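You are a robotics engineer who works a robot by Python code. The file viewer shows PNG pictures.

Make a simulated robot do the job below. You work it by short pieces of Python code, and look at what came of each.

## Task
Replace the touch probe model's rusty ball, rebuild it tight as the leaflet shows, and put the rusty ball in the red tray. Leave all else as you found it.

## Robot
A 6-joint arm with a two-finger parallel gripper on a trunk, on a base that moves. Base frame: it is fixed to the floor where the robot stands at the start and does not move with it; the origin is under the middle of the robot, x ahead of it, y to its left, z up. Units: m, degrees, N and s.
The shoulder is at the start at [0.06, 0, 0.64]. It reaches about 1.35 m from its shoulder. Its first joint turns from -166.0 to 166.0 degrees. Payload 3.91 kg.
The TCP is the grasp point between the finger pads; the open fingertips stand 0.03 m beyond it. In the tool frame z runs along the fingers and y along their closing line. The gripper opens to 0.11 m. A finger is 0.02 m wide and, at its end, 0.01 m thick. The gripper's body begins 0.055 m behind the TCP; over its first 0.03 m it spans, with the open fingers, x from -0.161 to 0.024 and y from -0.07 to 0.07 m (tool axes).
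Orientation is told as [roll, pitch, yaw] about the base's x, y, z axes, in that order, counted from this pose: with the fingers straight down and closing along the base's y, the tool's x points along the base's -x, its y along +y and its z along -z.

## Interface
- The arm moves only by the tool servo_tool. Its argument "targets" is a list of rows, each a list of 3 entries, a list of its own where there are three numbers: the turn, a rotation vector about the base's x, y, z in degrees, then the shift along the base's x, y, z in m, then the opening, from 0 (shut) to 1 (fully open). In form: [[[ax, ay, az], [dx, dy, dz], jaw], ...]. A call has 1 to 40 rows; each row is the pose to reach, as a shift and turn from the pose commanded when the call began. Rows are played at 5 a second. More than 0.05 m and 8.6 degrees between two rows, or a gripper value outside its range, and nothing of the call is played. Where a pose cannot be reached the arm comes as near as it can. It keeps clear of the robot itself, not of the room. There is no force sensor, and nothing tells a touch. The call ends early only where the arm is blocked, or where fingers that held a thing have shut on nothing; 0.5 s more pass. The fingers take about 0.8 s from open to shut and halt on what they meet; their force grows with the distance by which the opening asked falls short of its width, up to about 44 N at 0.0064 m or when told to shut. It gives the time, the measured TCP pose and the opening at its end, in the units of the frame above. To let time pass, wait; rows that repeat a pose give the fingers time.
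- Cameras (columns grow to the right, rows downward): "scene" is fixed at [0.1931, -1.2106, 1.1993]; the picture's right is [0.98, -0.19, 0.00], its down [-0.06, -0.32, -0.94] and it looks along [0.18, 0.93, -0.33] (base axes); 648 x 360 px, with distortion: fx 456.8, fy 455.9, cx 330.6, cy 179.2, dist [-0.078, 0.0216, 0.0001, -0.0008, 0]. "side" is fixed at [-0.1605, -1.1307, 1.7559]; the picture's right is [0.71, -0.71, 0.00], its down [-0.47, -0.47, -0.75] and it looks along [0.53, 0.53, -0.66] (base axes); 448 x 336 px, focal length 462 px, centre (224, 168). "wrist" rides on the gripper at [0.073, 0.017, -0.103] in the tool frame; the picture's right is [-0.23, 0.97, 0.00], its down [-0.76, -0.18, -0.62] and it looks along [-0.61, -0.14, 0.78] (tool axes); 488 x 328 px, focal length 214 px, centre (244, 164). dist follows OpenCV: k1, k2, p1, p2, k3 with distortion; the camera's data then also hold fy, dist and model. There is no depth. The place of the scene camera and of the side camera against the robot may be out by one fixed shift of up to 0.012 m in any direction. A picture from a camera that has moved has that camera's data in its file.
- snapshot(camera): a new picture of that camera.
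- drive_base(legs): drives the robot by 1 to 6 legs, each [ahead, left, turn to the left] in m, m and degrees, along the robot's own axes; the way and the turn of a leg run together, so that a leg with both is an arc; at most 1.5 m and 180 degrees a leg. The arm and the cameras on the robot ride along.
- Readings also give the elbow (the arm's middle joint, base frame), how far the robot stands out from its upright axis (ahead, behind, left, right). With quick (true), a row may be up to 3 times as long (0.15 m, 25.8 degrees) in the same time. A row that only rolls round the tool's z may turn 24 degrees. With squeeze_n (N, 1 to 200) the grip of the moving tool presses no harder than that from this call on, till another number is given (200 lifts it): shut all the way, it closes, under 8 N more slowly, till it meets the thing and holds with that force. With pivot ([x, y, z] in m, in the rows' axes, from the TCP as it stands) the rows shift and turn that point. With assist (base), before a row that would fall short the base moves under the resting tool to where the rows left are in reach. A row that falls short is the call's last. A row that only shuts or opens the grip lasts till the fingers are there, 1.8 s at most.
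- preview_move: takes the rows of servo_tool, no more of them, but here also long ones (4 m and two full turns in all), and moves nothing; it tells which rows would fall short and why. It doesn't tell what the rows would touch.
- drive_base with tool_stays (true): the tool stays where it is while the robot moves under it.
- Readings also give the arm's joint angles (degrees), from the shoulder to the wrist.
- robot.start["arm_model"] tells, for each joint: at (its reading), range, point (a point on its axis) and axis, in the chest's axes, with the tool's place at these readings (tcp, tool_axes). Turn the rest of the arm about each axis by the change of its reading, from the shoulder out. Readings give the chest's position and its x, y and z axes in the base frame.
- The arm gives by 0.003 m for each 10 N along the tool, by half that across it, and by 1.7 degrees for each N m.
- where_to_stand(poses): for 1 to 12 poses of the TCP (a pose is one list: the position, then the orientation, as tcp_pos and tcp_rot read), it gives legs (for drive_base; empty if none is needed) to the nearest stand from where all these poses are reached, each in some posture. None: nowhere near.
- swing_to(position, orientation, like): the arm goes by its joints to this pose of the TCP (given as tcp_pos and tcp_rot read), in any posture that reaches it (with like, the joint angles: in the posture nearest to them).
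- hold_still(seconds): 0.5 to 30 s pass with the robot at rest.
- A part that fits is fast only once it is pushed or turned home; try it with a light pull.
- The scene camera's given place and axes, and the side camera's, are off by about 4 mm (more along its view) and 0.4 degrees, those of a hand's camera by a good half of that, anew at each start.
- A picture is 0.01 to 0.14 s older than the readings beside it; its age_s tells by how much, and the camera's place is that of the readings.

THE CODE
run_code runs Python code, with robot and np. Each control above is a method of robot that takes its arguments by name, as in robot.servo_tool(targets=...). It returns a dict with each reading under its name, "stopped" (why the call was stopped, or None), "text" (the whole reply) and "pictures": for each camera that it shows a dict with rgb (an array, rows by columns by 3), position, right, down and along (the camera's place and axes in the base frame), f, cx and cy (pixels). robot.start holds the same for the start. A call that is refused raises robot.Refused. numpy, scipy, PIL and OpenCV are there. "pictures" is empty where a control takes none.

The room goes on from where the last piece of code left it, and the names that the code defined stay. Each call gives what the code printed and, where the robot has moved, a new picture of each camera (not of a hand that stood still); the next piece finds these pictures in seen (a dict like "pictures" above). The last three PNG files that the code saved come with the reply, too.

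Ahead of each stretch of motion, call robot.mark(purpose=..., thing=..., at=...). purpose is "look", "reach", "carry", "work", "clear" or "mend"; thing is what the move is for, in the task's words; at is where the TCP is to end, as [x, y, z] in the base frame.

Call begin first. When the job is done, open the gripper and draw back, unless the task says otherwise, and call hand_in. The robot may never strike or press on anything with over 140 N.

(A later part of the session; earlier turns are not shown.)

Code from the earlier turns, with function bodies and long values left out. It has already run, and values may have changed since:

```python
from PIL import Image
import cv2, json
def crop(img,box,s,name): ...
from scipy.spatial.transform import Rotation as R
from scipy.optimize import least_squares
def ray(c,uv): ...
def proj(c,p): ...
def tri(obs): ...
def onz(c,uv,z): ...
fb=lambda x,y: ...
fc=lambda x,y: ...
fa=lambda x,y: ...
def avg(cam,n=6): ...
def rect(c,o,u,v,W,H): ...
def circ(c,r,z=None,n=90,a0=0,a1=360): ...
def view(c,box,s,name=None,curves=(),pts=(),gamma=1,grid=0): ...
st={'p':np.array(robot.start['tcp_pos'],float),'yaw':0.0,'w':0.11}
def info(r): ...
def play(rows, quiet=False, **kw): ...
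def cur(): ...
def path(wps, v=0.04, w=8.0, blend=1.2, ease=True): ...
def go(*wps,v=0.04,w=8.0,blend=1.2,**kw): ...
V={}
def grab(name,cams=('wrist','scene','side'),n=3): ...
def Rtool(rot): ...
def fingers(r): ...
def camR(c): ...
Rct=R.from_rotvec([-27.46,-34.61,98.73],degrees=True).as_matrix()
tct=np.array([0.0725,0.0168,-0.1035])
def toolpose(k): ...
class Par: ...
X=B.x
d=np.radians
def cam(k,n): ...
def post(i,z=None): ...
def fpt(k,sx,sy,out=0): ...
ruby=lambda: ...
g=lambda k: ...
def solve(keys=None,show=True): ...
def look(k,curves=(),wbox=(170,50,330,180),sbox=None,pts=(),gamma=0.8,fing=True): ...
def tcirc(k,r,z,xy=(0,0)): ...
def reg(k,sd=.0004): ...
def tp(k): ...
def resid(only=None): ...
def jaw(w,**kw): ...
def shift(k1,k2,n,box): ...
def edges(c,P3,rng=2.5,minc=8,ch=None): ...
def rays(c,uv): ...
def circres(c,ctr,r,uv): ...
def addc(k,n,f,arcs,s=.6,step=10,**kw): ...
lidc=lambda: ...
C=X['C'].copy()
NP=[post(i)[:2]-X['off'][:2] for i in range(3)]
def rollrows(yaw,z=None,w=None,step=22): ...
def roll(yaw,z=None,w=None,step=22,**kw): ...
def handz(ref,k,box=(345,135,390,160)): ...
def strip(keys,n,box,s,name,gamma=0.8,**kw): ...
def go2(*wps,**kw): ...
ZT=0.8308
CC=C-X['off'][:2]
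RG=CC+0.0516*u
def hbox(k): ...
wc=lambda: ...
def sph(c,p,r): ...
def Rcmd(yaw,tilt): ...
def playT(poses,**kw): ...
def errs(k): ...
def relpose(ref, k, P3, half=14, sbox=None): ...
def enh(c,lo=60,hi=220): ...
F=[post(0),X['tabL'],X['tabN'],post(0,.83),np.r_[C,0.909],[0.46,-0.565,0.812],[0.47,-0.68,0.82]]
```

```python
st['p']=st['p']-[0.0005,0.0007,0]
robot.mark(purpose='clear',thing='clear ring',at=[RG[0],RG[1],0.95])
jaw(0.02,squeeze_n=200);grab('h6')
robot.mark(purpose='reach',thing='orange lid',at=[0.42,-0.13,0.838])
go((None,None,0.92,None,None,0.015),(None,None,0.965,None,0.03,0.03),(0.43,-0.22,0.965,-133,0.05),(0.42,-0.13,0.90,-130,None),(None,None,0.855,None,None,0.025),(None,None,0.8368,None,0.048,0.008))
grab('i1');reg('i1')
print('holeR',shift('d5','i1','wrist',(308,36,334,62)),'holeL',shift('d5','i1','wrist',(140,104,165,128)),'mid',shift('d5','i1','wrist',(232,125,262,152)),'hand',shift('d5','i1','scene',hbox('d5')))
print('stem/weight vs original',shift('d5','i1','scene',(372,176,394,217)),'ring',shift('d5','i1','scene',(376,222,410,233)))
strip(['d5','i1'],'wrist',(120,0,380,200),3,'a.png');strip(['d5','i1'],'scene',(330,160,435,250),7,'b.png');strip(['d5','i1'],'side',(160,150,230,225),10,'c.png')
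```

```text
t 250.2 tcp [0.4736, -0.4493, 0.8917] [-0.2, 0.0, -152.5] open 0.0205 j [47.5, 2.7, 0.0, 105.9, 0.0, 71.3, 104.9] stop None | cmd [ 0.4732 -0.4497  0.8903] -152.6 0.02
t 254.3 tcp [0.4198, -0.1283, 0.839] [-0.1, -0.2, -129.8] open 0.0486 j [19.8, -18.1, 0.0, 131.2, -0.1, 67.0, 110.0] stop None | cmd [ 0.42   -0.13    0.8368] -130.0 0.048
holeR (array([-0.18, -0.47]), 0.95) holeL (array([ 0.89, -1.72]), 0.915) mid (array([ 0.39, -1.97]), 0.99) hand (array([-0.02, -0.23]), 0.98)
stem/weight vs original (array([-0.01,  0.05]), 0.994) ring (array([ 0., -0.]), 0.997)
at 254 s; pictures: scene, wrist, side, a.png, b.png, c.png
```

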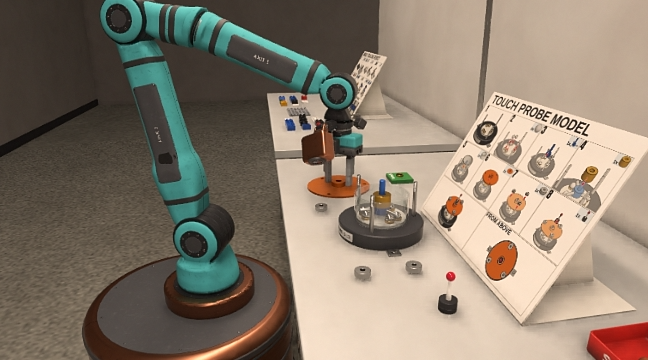

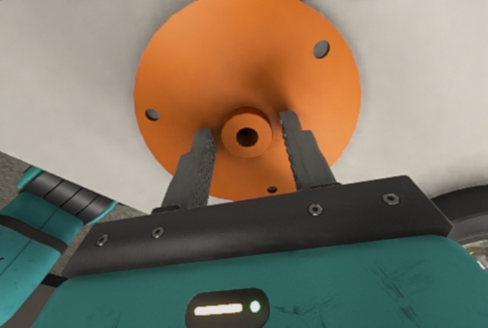

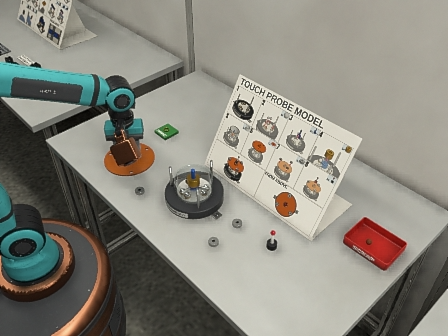

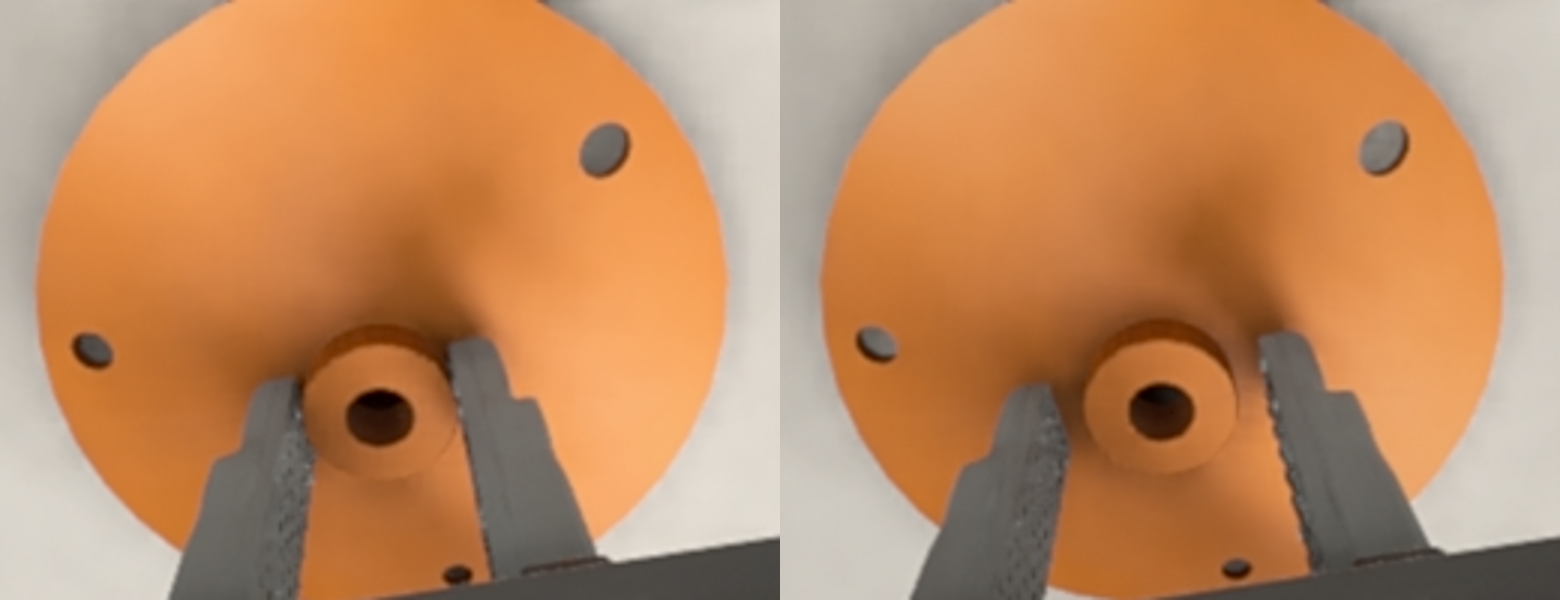

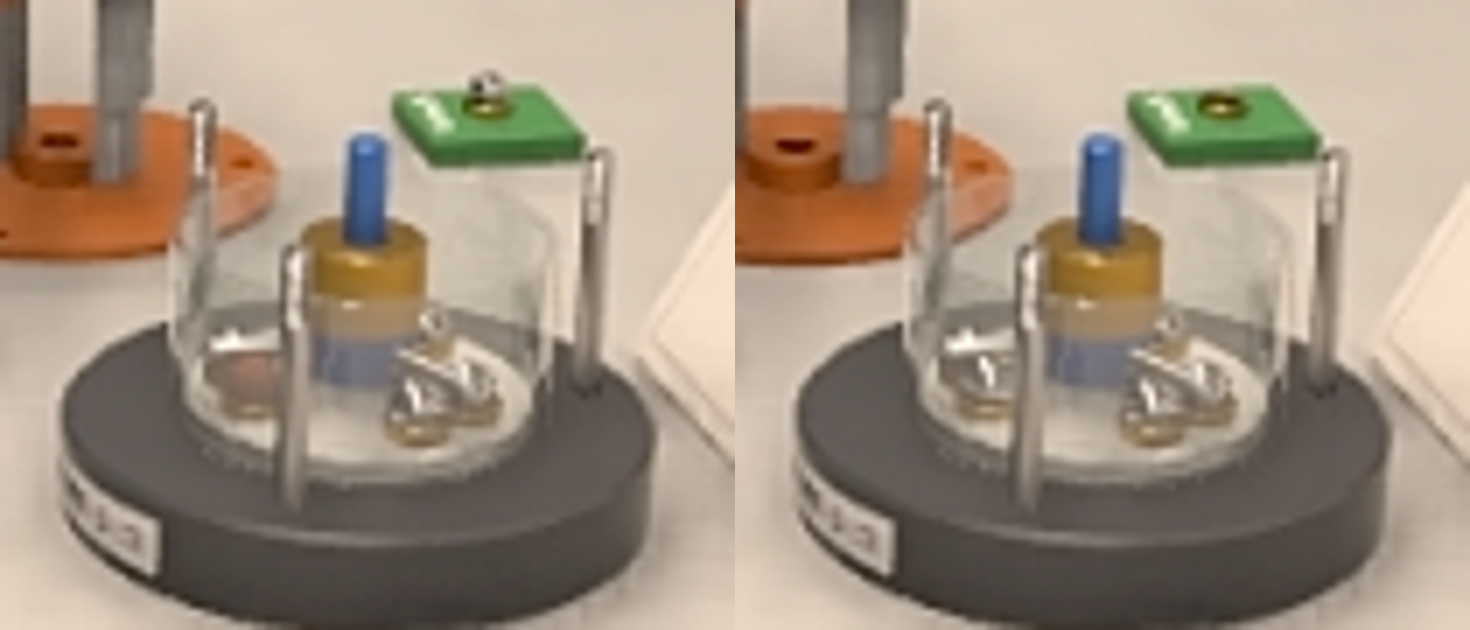

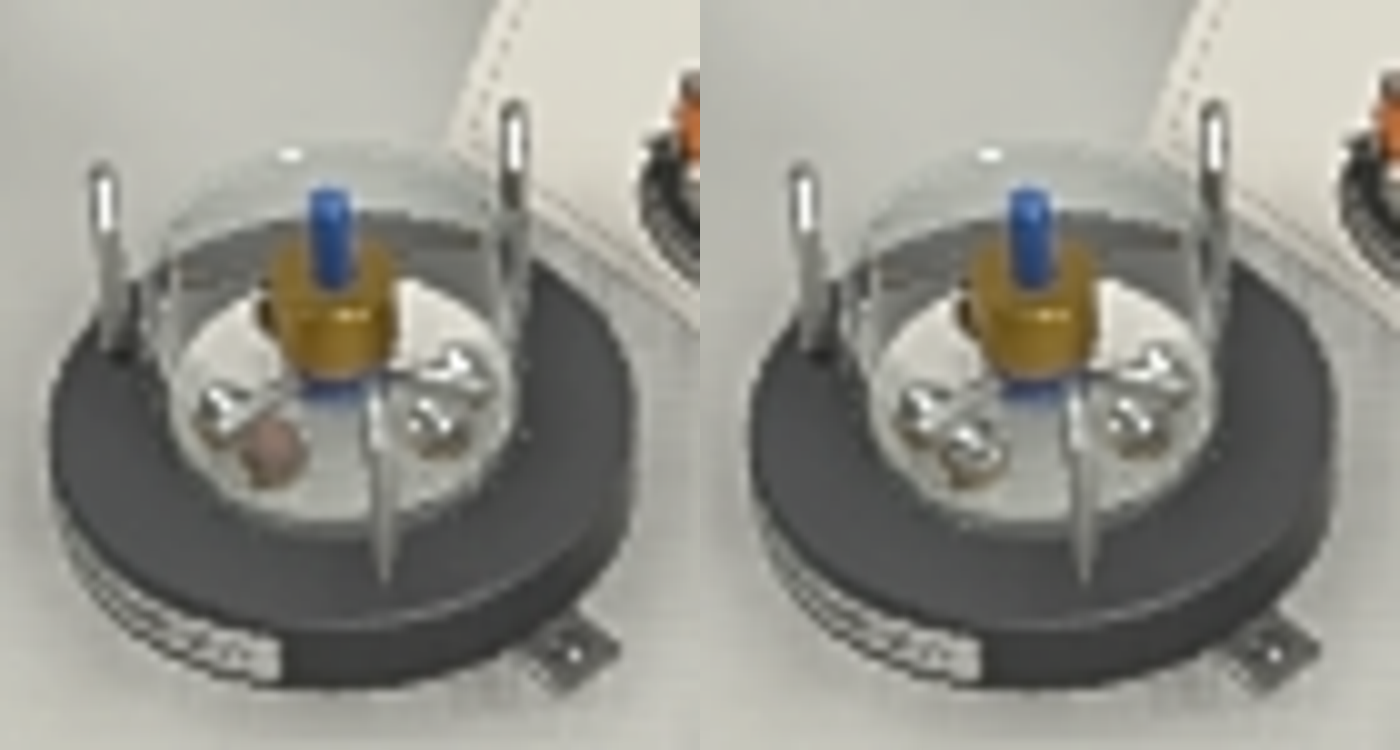

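```python
go((0.4201,-0.13,0.8345,-130.2,0.042,0.003),blend=0.4)
robot.mark(purpose='carry',thing='orange lid',at=[CC[0],CC[1],0.92])
jaw(0)
go((None,None,0.848,None,None,0.012),(None,None,0.93,None,None,0.03),(0.43,-0.21,0.975,None,None,0.035),(CC[0],CC[1],0.975,None,None,0.035),(None,None,0.951,None,None,0.012))
grab('i2');reg('i2')
def holes(k):
    # centres of the lid's holes in the tool frame from the edge of the orange colour
    c=dict(V[k]['wrist']);e=X['wrist'];M=np.diag([-1,1,-1.])@R.from_rotvec(e[3:]).as_matrix()@Rct
    c.update(position=np.diag([-1,1,-1.])@(tct+e[:3]),right=M[:,0],down=M[:,1],along=M[:,2]);return c
def fitlid(k):
    c=holes(k);x=np.array([0,0,-0.0325,d(130-2.26)])
    for it in range(2):
        cs=lambda x:[(np.r_[x[:2]+0.068*np.array([np.cos(x[3]+i*2*np.pi/3),np.sin(x[3]+i*2*np.pi/3)]),x[2]],0.0046) for i in range(3)]+[(x[:3],0.0797),(x[:3]+[0,0,.01],0.008)]
        arcs=[(0,360),(0,360),(0,360),None,(0,360)];U=[]
        for (ct,r_),a in zip(cs(x),arcs):
            if a: U.append(edges(c,circ(ct,r_,None,24,*a),ch=[.6,0,-.6],minc=5))
            else: U.append(np.vstack([edges(c,circ(ct,r_,None,14,*a),ch=[.6,0,-.6]) for a in((45,140),(200,310))]))
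        s=least_squares(lambda x:np.concatenate([circres(c,ct,r_,uv) for (ct,r_),uv in zip(cs(x),U) if len(uv)]),x,x_scale=[1e-3,1e-3,1e-3,.01],loss='soft_l1',f_scale=.5);x=s.x
    print(k,(x[:3]*1e3).round(2),np.degrees(x[3]).round(2),s.fun.std().round(2));return x
for k in('d3','d4','d5','i2'): fitlid(k)
strip(['d3','i2'],'wrist',(120,0,380,200),3,'a.png');strip(['d3','i2'],'scene',(330,150,435,250),7,'b.png')
```

```text
t 255.0 tcp [0.4206, -0.1298, 0.8378] [-0.2, -0.3, -129.8] open 0.0416 j [19.8, -17.9, 0.0, 131.3, -0.1, 66.7, 110.0] stop None | cmd [ 0.4201 -0.13    0.8345] -130.2 0.042
t 255.6 tcp [0.4195, -0.1291, 0.8359] [-0.1, -0.1, -130.1] open 0.0352 j [19.8, -18.0, 0.0, 131.5, 0.0, 66.6, 110.2] stop None | cmd [ 0.4201 -0.13    0.8345] -130.2 0.0
t 259.6 tcp [0.4492, -0.4058, 0.9535] [-0.1, 0.0, -130.1] open 0.0352 j [46.2, -3.1, 0.0, 105.8, 0.0, 77.2, 83.9] stop None | cmd [ 0.4489 -0.4044  0.951 ] -130.2 0.0
d3 [  0.87   0.2  -33.05] 127.75 0.76
d4 [  0.88   0.13 -32.51] 127.86 0.67
d5 [  0.86   0.14 -32.61] 127.83 0.73
i2 [  0.96   0.14 -32.71] 127.69 0.65
at 260 s; pictures: scene, wrist, side, a.png, b.png
```

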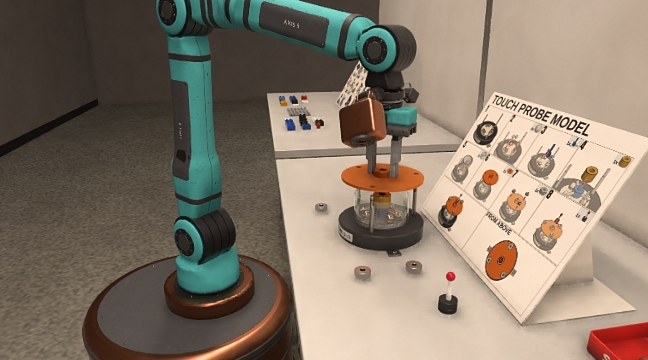

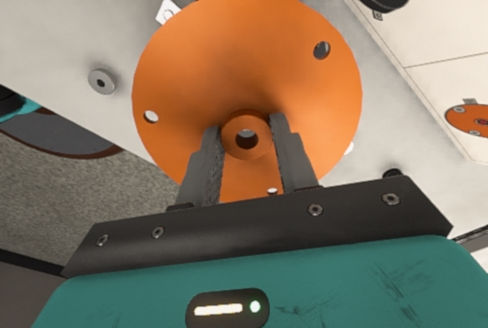

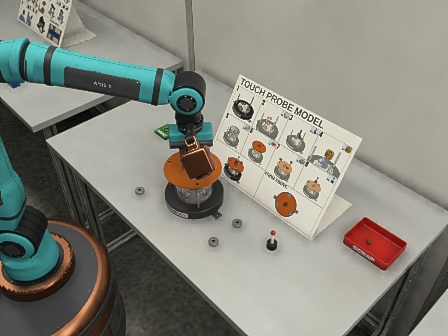

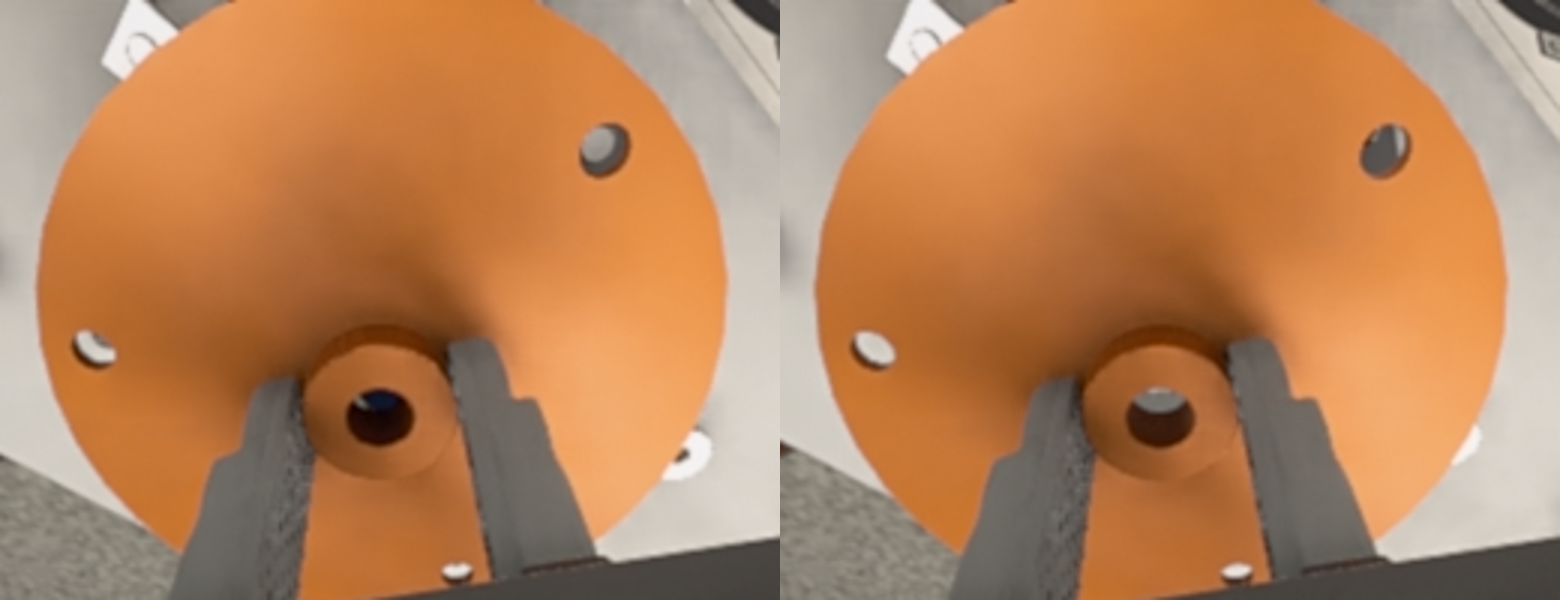

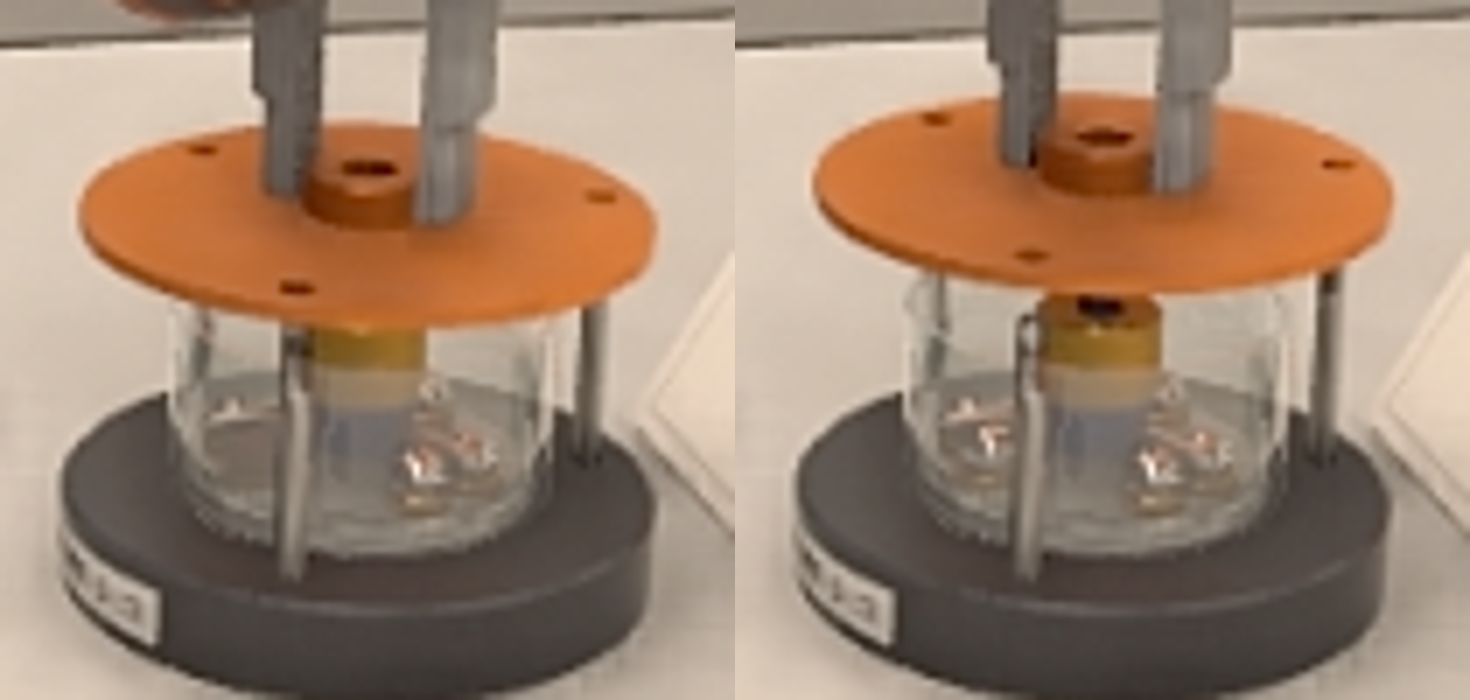

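```python
go((CC[0],CC[1]+0.0003,0.941,None,None,0.004));grab('i3');reg('i3')
c=cam('d3','wrist')
def onleaf(uv):
    o,dd=ray(c,uv);nrm=np.array([-0.879,0.035,0.475]);return o+dd*((np.array([0.556,-0.742,0.80])-o)@nrm)/(dd@nrm)
FL=[X['tabL']+[0,0.008,0],[0.35,-0.275,0.812],onleaf((385,16)),onleaf((470,125)),onleaf((411,70))]
x=relpose('d3','i3',FL,half=10)
x2=relpose('d1','d2',FL[:2],half=10)
Image.fromarray(np.vstack([np.hstack([view(V[k]['wrist'],b,14,gamma=.7) for b in((306,34,336,64),(137,101,167,131),(231,123,261,153))]) for k in('d3','i3')])).save('a.png')
```

```text
t 260.7 tcp [0.4494, -0.4047, 0.9428] [-0.1, 0.0, -130.1] open 0.0352 j [46.2, -3.0, 0.0, 106.6, 0.0, 76.3, 83.9] stop None | cmd [ 0.4489 -0.4041  0.941 ] -130.2 0.0
   [159.  10.] [-1.05 -0.02] 0.998
   [98. 87.] [-1.1   0.08] 0.997
   [385.  16.] [-1.39 -0.25] 0.998
   [470. 125.] [-1.58 -0.75] 0.996
   [411.  70.] [-1.33 -0.45] 0.975
   scene [-0.2  -0.19] 0.983
hand is off by (mm,deg) [ 0.66 -1.04  0.58 -0.05] cmd diff [0.  0.3 0. ]
   [150.  12.] [0.22 0.41] 0.996
   [86. 95.] [0.23 0.33] 0.994
   scene [0.01 0.14] 0.995
hand is off by (mm,deg) [ 0.04  0.35 -0.32 -0.01] cmd diff [0. 0. 0.]
at 261 s; pictures: scene, wrist, side, a.png
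```

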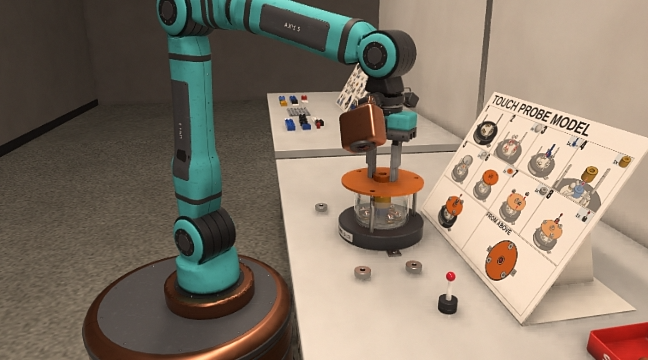

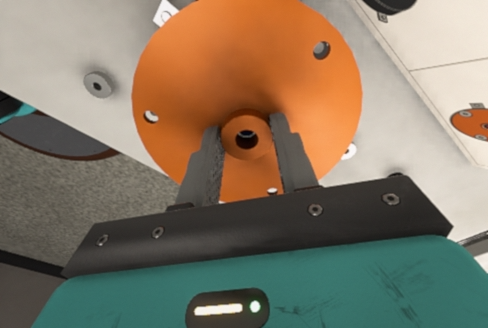

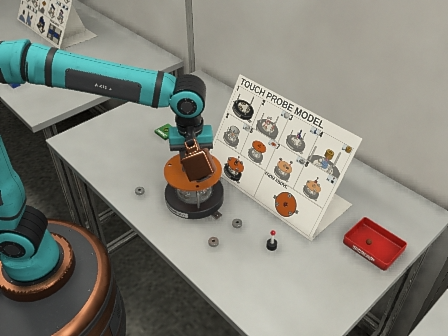

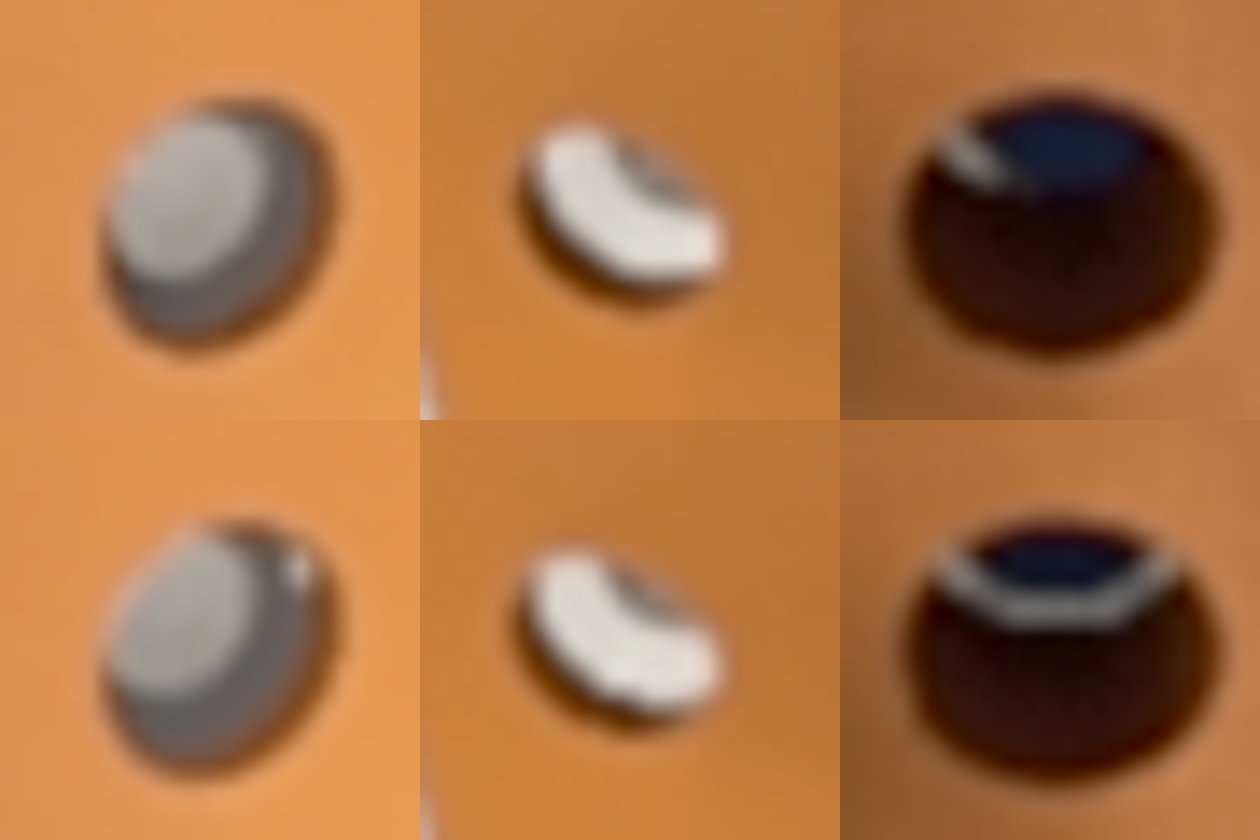

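```python
go((CC[0]-0.0004,CC[1]+0.0009,0.938,None,None,0.003),(None,None,0.931,None,None,0.003));grab('i4');reg('i4')
hz=handz('i3','i4',hbox('i3'));print(hz)
if abs(hz[0]-0.931)<0.0012:
    go((None,None,0.9165,None,None,0.004));grab('i5');reg('i5');print(handz('d2','i5',hbox('d2')))
    print('lid vs original',shift('d2','i5','scene',(338,180,362,208)),shift('d2','i5','scene',(376,198,424,212)))
    strip(['d2','i5'],'wrist',(120,0,380,200),3,'a.png');strip(['d2','i5'],'scene',(330,150,435,250),7,'b.png')
```

```text
t 262.3 tcp [0.4488, -0.4037, 0.9333] [-0.1, 0.0, -130.1] open 0.0352 j [46.2, -2.9, 0.0, 107.6, 0.0, 75.1, 83.9] stop None | cmd [ 0.4485 -0.4035  0.931 ] -130.2 0.0
(np.float64(0.9298316917901469), 0.893)
t 263.5 tcp [0.4488, -0.4043, 0.9204] [-0.1, 0.0, -130.1] open 0.0352 j [46.2, -2.6, 0.0, 108.7, 0.0, 73.8, 84.0] stop None | cmd [ 0.4485 -0.4035  0.9165] -130.2 0.0
(np.float64(0.9175537852718441), 0.979)
lid vs original (array([-0.28,  0.11]), 0.991) (array([-0.08, -0.16]), 0.995)
at 263 s; pictures: scene, wrist, side, a.png, b.png
```

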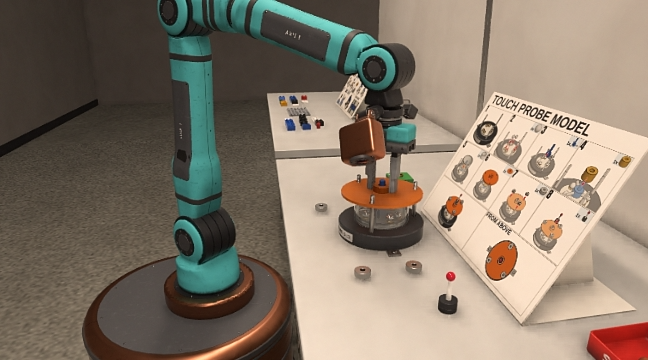

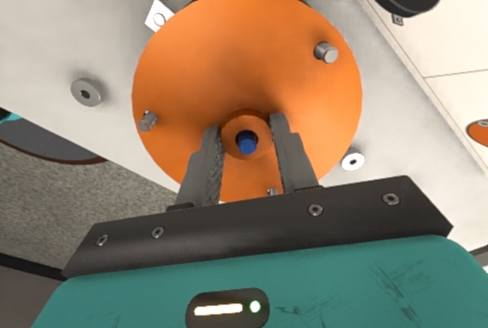

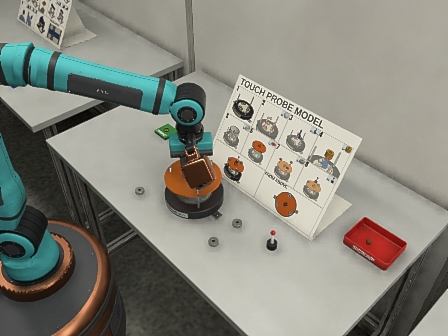

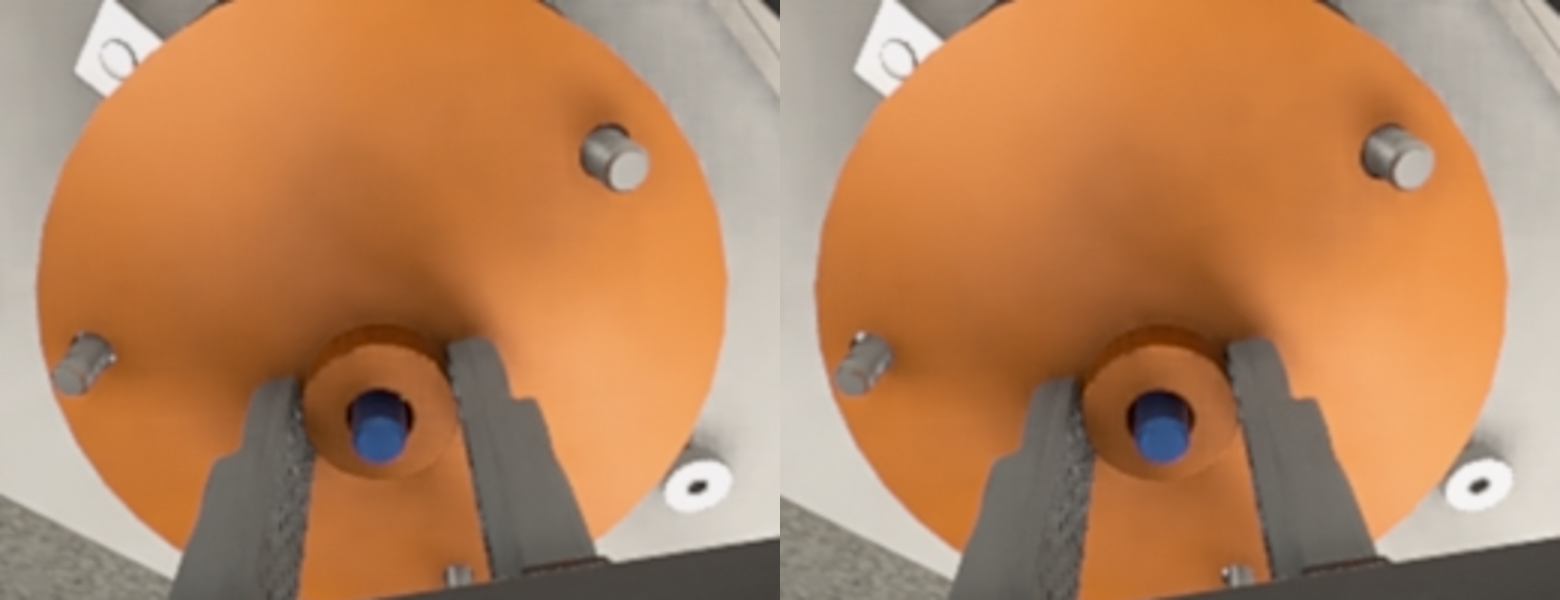

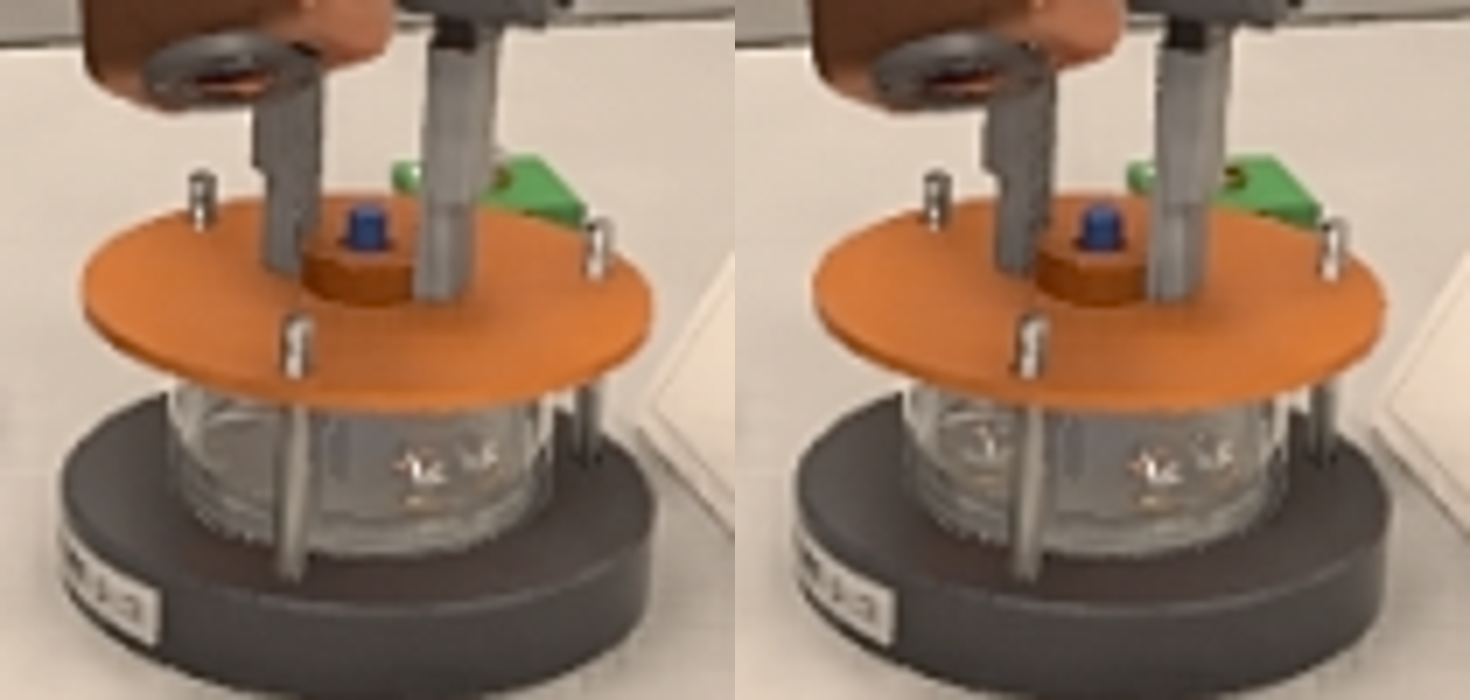

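```python
st['p']=st['p']-[-0.0001,0.0005,0]
robot.mark(purpose='clear',thing='orange lid',at=[CC[0],CC[1],0.96])
play([[*st['p'][:2],0.918,st['yaw'],0.048]])
robot.mark(purpose='reach',thing='left thumb nut',at=[0.35,-0.275,0.833])
go((None,None,0.962,None,None,0.02),(0.355,-0.28,0.955,-150,0.042),(0.35,-0.275,0.90,-155,None),(None,None,0.845,None,None,0.03),(None,None,ZT,None,0.04,0.008))
grab('j1');reg('j1')
def fitnut(k,x0=(0,0,-0.0205)):
    c=holes(k);x=np.array(x0,float)
    for it in range(3):
        U=[edges(c,circ(x,0.0135,None,30,*a),minc=5,rng=2.5) for a in((-70,70),(110,250))];U=[u_ for u_ in U if len(u_)];U=np.vstack(U)
        H=edges(c,circ(x,0.0043,None,24),minc=8,rng=2)
        s=least_squares(lambda x:np.r_[circres(c,x,0.0135,U),circres(c,x,0.0043,H) if len(H) else [],(x[2]-x0[2])/0.0003],x,x_scale=1e-3,loss='soft_l1',f_scale=.4);x=s.x
    print(k,'nut in tool (yaw-0 axes) mm',(x*1e3).round(2),s.fun.std().round(2));return x
for k in('n2','n8','r1','l1','p2','p4','p6','j1'): fitnut(k)
strip(['p6','j1'],'wrist',(195,90,300,175),6,'c.png')
```

```text
t 264.2 tcp [0.4489, -0.4039, 0.92] [-0.1, 0.0, -130.1] open 0.0484 j [46.1, -2.6, 0.0, 108.7, 0.0, 73.9, 84.0] stop None | cmd [ 0.4486 -0.404   0.918 ] -130.2 0.048
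t 267.2 tcp [0.3502, -0.2738, 0.8338] [0.4, -0.2, -154.7] open 0.042 j [43.4, -16.3, 0.0, 130.5, -0.2, 65.5, 111.4] stop None | cmd [ 0.35   -0.275   0.8308] -155.0 0.04
n2 nut in tool (yaw-0 axes) mm [ -0.    -0.   -20.45] 0.53
n8 nut in tool (yaw-0 axes) mm [ -0.22  -0.51 -20.49] 0.61
r1 nut in tool (yaw-0 axes) mm [  0.77  -0.62 -20.4 ] 0.56
l1 nut in tool (yaw-0 axes) mm [ -0.15   0.04 -20.47] 0.89
p2 nut in tool (yaw-0 axes) mm [  0.53  -0.1  -20.83] 0.25
p4 nut in tool (yaw-0 axes) mm [  0.56   0.22 -21.72] 0.71
p6 nut in tool (yaw-0 axes) mm [  2.23  -0.01 -24.24] 1.47
j1 nut in tool (yaw-0 axes) mm [  1.46   0.88 -22.52] 0.95
at 267 s; pictures: scene, wrist, side, c.png
```

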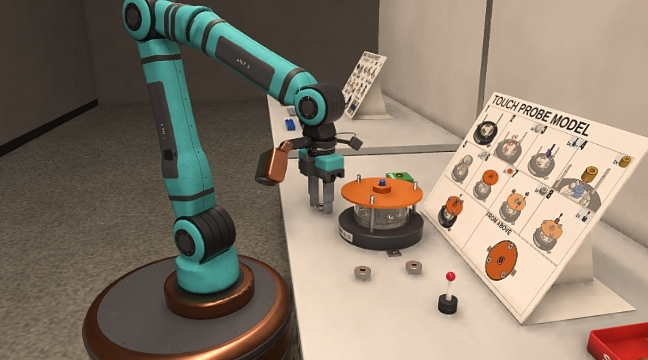

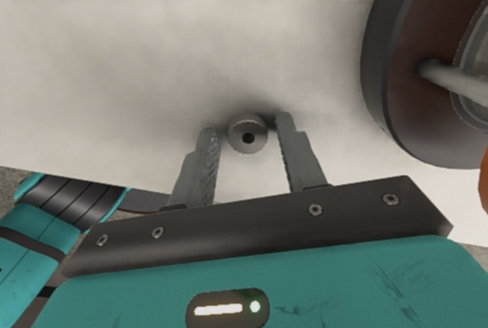

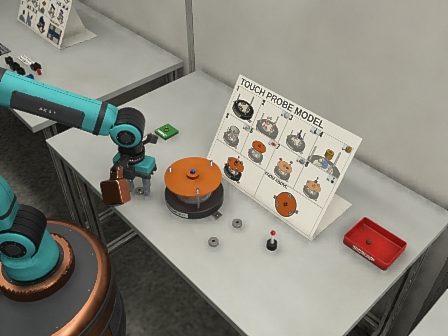

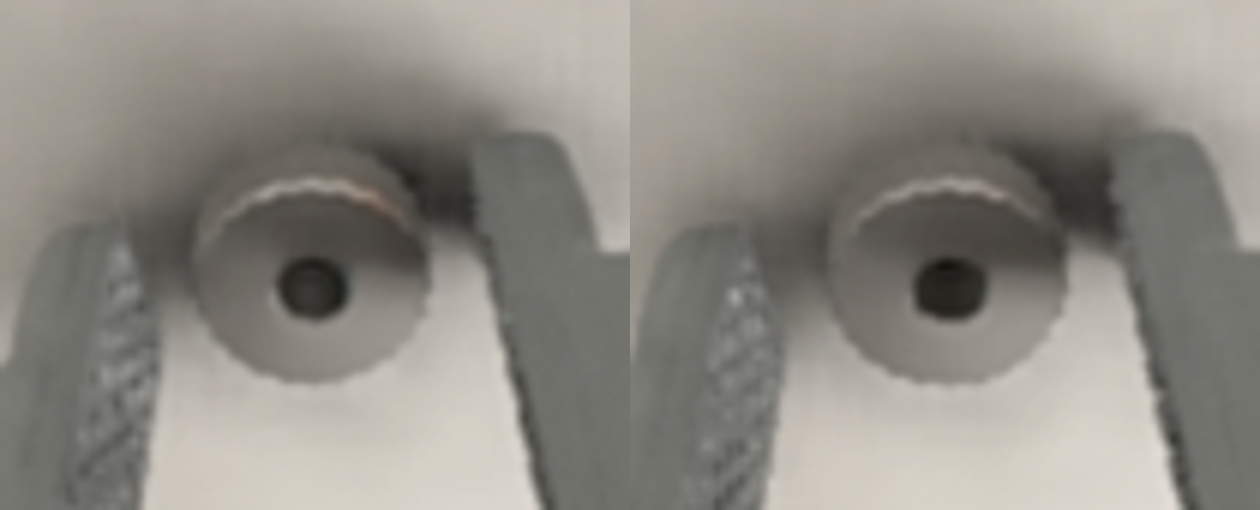

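```python
n=NP[1]
robot.mark(purpose='carry',thing='left thumb nut',at=[n[0],n[1],0.924])
play([[0.3503,-0.2757,ZT,-155,0.0]]);grab('j2')
go((None,None,0.845,None,None,0.012),(None,None,0.95,-135,None,0.03),(n[0],n[1],0.958,-92,None),(None,None,0.9375,-85,None,0.01),w=8.4)
grab('j3');reg('j3')
def relpose2(ref,k,P3,half=9):
    # as relpose, for views a few mm apart: patches are warped by the predicted scale first
    c=cam(ref,'wrist');p0=tp(ref)[0];dp=V[k]['st']['p']-V[ref]['st']['p'];A=[];b=[]
    a=V[ref]['wrist']['rgb'].astype(np.float32).mean(2);im=V[k]['wrist']['rgb'].astype(np.float32).mean(2)
    for P in P3:
        P=np.array(P,float);sq=P+np.array([[0,0,0],[.005,0,0],[0,.005,0]]);q0=proj(c,sq)-.5;q1=proj(c,sq-dp)-.5
        V['_w']={'wrist':{'rgb':cv2.warpAffine(V[ref]['wrist']['rgb'],cv2.getAffineTransform(q0.astype(np.float32),q1.astype(np.float32)),(488,328),flags=cv2.INTER_CUBIC)}}
        q=q1[0]+.5;s,cc=shift('_w',k,'wrist',(max(q[0]-half,0),max(q[1]-half,0),min(q[0]+half,488),q[1]+half));print('  ',q.round(0),s,cc)
        if cc<0.85: continue
        A.append(np.stack([(proj(c,P-dp-1e-3*e)-q) for e in np.eye(3)]+[proj(c,p0+R.from_euler('z',-1,degrees=True).apply(P-dp-p0))-q],1));b.append(s)
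    del V['_w']
    A.append(np.array([[0,0,0,1.5],[0,0,.6,0]]));b.append([0,0])
    x=np.linalg.lstsq(np.vstack(A),np.concatenate(b),rcond=None)[0];print('hand xy vs ref (mm)',(x[:2]+dp[:2]*1e3).round(2),'z,yaw err',x[2:].round(2));return x[:2]+dp[:2]*1e3
x=relpose2('L4','j3',[X['tabL'],post(0),post(0,0.8875),[0.573,-0.319,0.8],post(1,0.83)])
strip(['L4','j3'],'wrist',(195,70,300,175),6,'a.png');strip(['L4','j3'],'scene',(338,155,383,195),16,'b.png')
```

```text
t 267.9 tcp [0.3505, -0.2745, 0.8328] [0.3, -0.3, -154.7] open 0.0261 j [43.3, -16.2, 0.0, 130.5, -0.2, 65.5, 111.5] stop None | cmd [ 0.3503 -0.2757  0.8308] -155.0 0.0
t 271.3 tcp [0.417, -0.342, 0.9388] [0.0, 0.1, -85.2] open 0.0261 j [44.0, -9.2, 0.0, 113.1, 0.1, 76.1, 41.1] stop None | cmd [ 0.4172 -0.3441  0.9375] -85.0 0.0
Traceback (most recent call last):
  File "code71", line 20, in <module>
    x=relpose2('L4','j3',[X['tabL'],post(0),post(0,0.8875),[0.573,-0.319,0.8],post(1,0.83)])
  File "code71", line 9, in relpose2
    c=cam(ref,'wrist');p0=tp(ref)[0];dp=V[k]['st']['p']-V[ref]['st']['p'];A=[];b=[]
  File "code9", line 29, in cam
    p,Rt=tp(k);pos=p+Rt@(tct+e[:3]);M=Rt@R.from_rotvec(e[3:]).as_matrix()@Rct
         ~~^^^
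  File "code12", line 7, in tp
    p,Rt=TP[k];e=X['v_'+k];return p+X['off']+e[:3],R.from_rotvec(e[3:]).as_matrix()@Rt
         ~~^^^
KeyError: 'L4'
at 271 s; pictures: scene, wrist, side
```

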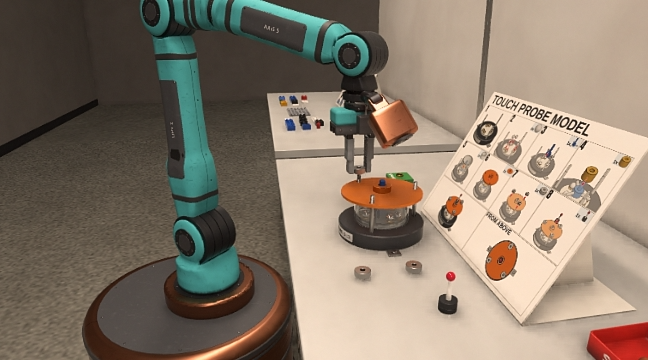

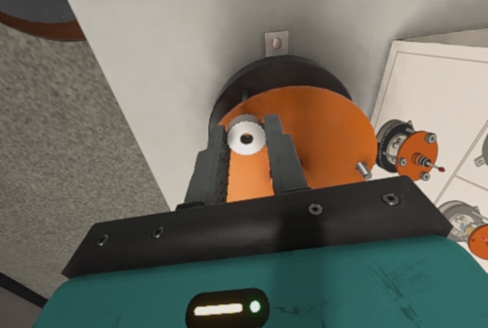

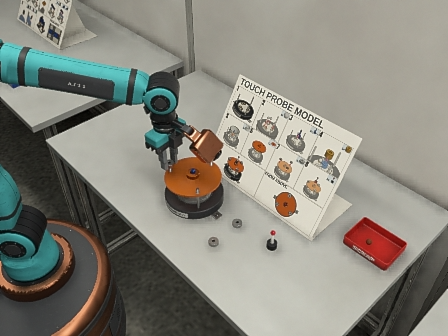

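```python
for k in('L4','R7','N4','N3','R6'): reg(k)
x=relpose2('L4','j3',[X['tabL'],X['tabL']+[0,0.006,0],post(0),[0.573,-0.319,0.8],post(1,0.83)])
print('nut in hand',shift('L4','j3','wrist',(230,113,264,129)),shift('L4','j3','wrist',(230,146,264,160)))
strip(['L4','j3'],'wrist',(195,70,300,175),6,'a.png',grid=10);strip(['L4','j3'],'scene',(338,155,383,195),16,'b.png')
```

```text
[277.  41.] [0.56 1.71] 0.94
   [277.  34.] [0.64 1.65] 0.94
   [368. 175.] [-5.15 11.52] 0.942
   [400.  34.] [0.15 1.53] 0.983
   [246.  92.] [ 0.42 -0.33] 0.902
hand xy vs ref (mm) [ 1.7  -0.39] z,yaw err [-4.66  1.55]
nut in hand (array([-0.2 ,  0.76]), 0.979) (array([-0.04,  0.56]), 0.997)
at 271 s; pictures: a.png, b.png
```

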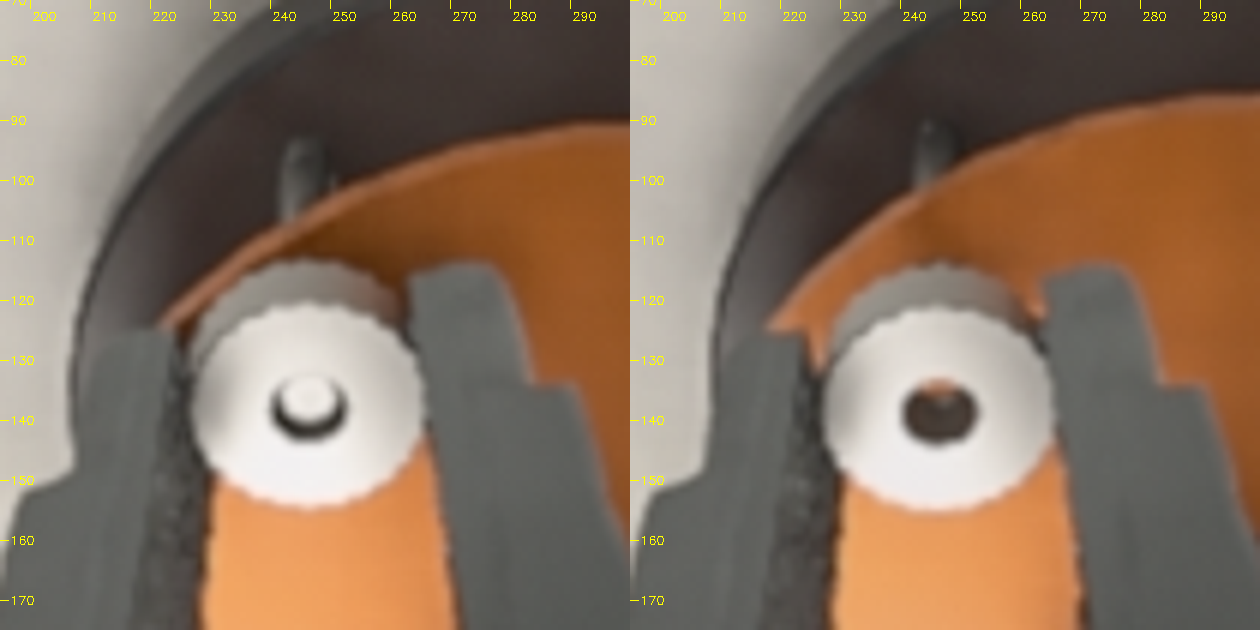

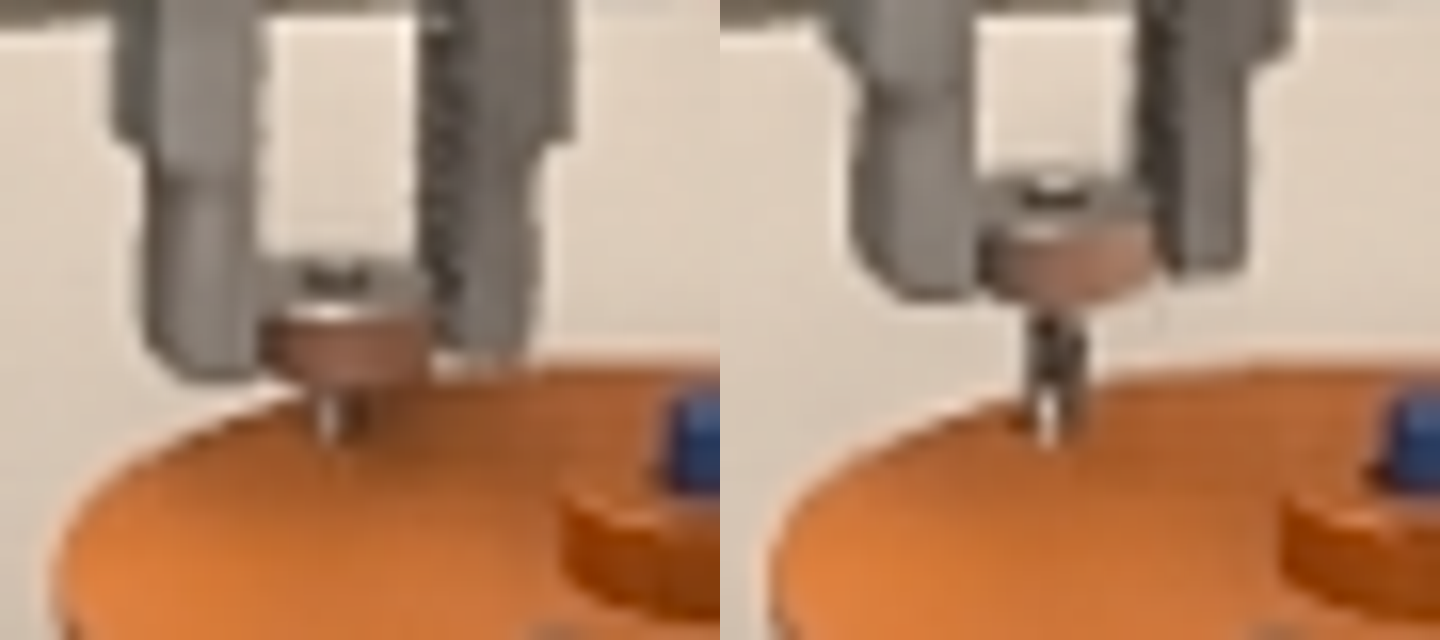

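```python
go((n[0]+0.0003,n[1]-0.0007,0.9355,None,None,0.003),(None,None,0.9255,None,None,0.003))
grab('j4');reg('j4');print(handz('L4','j4',hbox('L4')))
strip(['L4','j4'],'wrist',(195,70,300,175),6,'a.png',grid=10);strip(['L4','j4'],'scene',(338,155,383,195),16,'b.png')
```

```text
t 272.7 tcp [0.4165, -0.3432, 0.9274] [0.0, 0.1, -85.2] open 0.0261 j [44.0, -8.9, 0.0, 114.1, 0.1, 74.8, 41.1] stop None | cmd [ 0.4175 -0.3448  0.9255] -85.0 0.0
(np.float64(0.9238125606285484), 0.986)
at 273 s; pictures: scene, wrist, side, a.png, b.png
```

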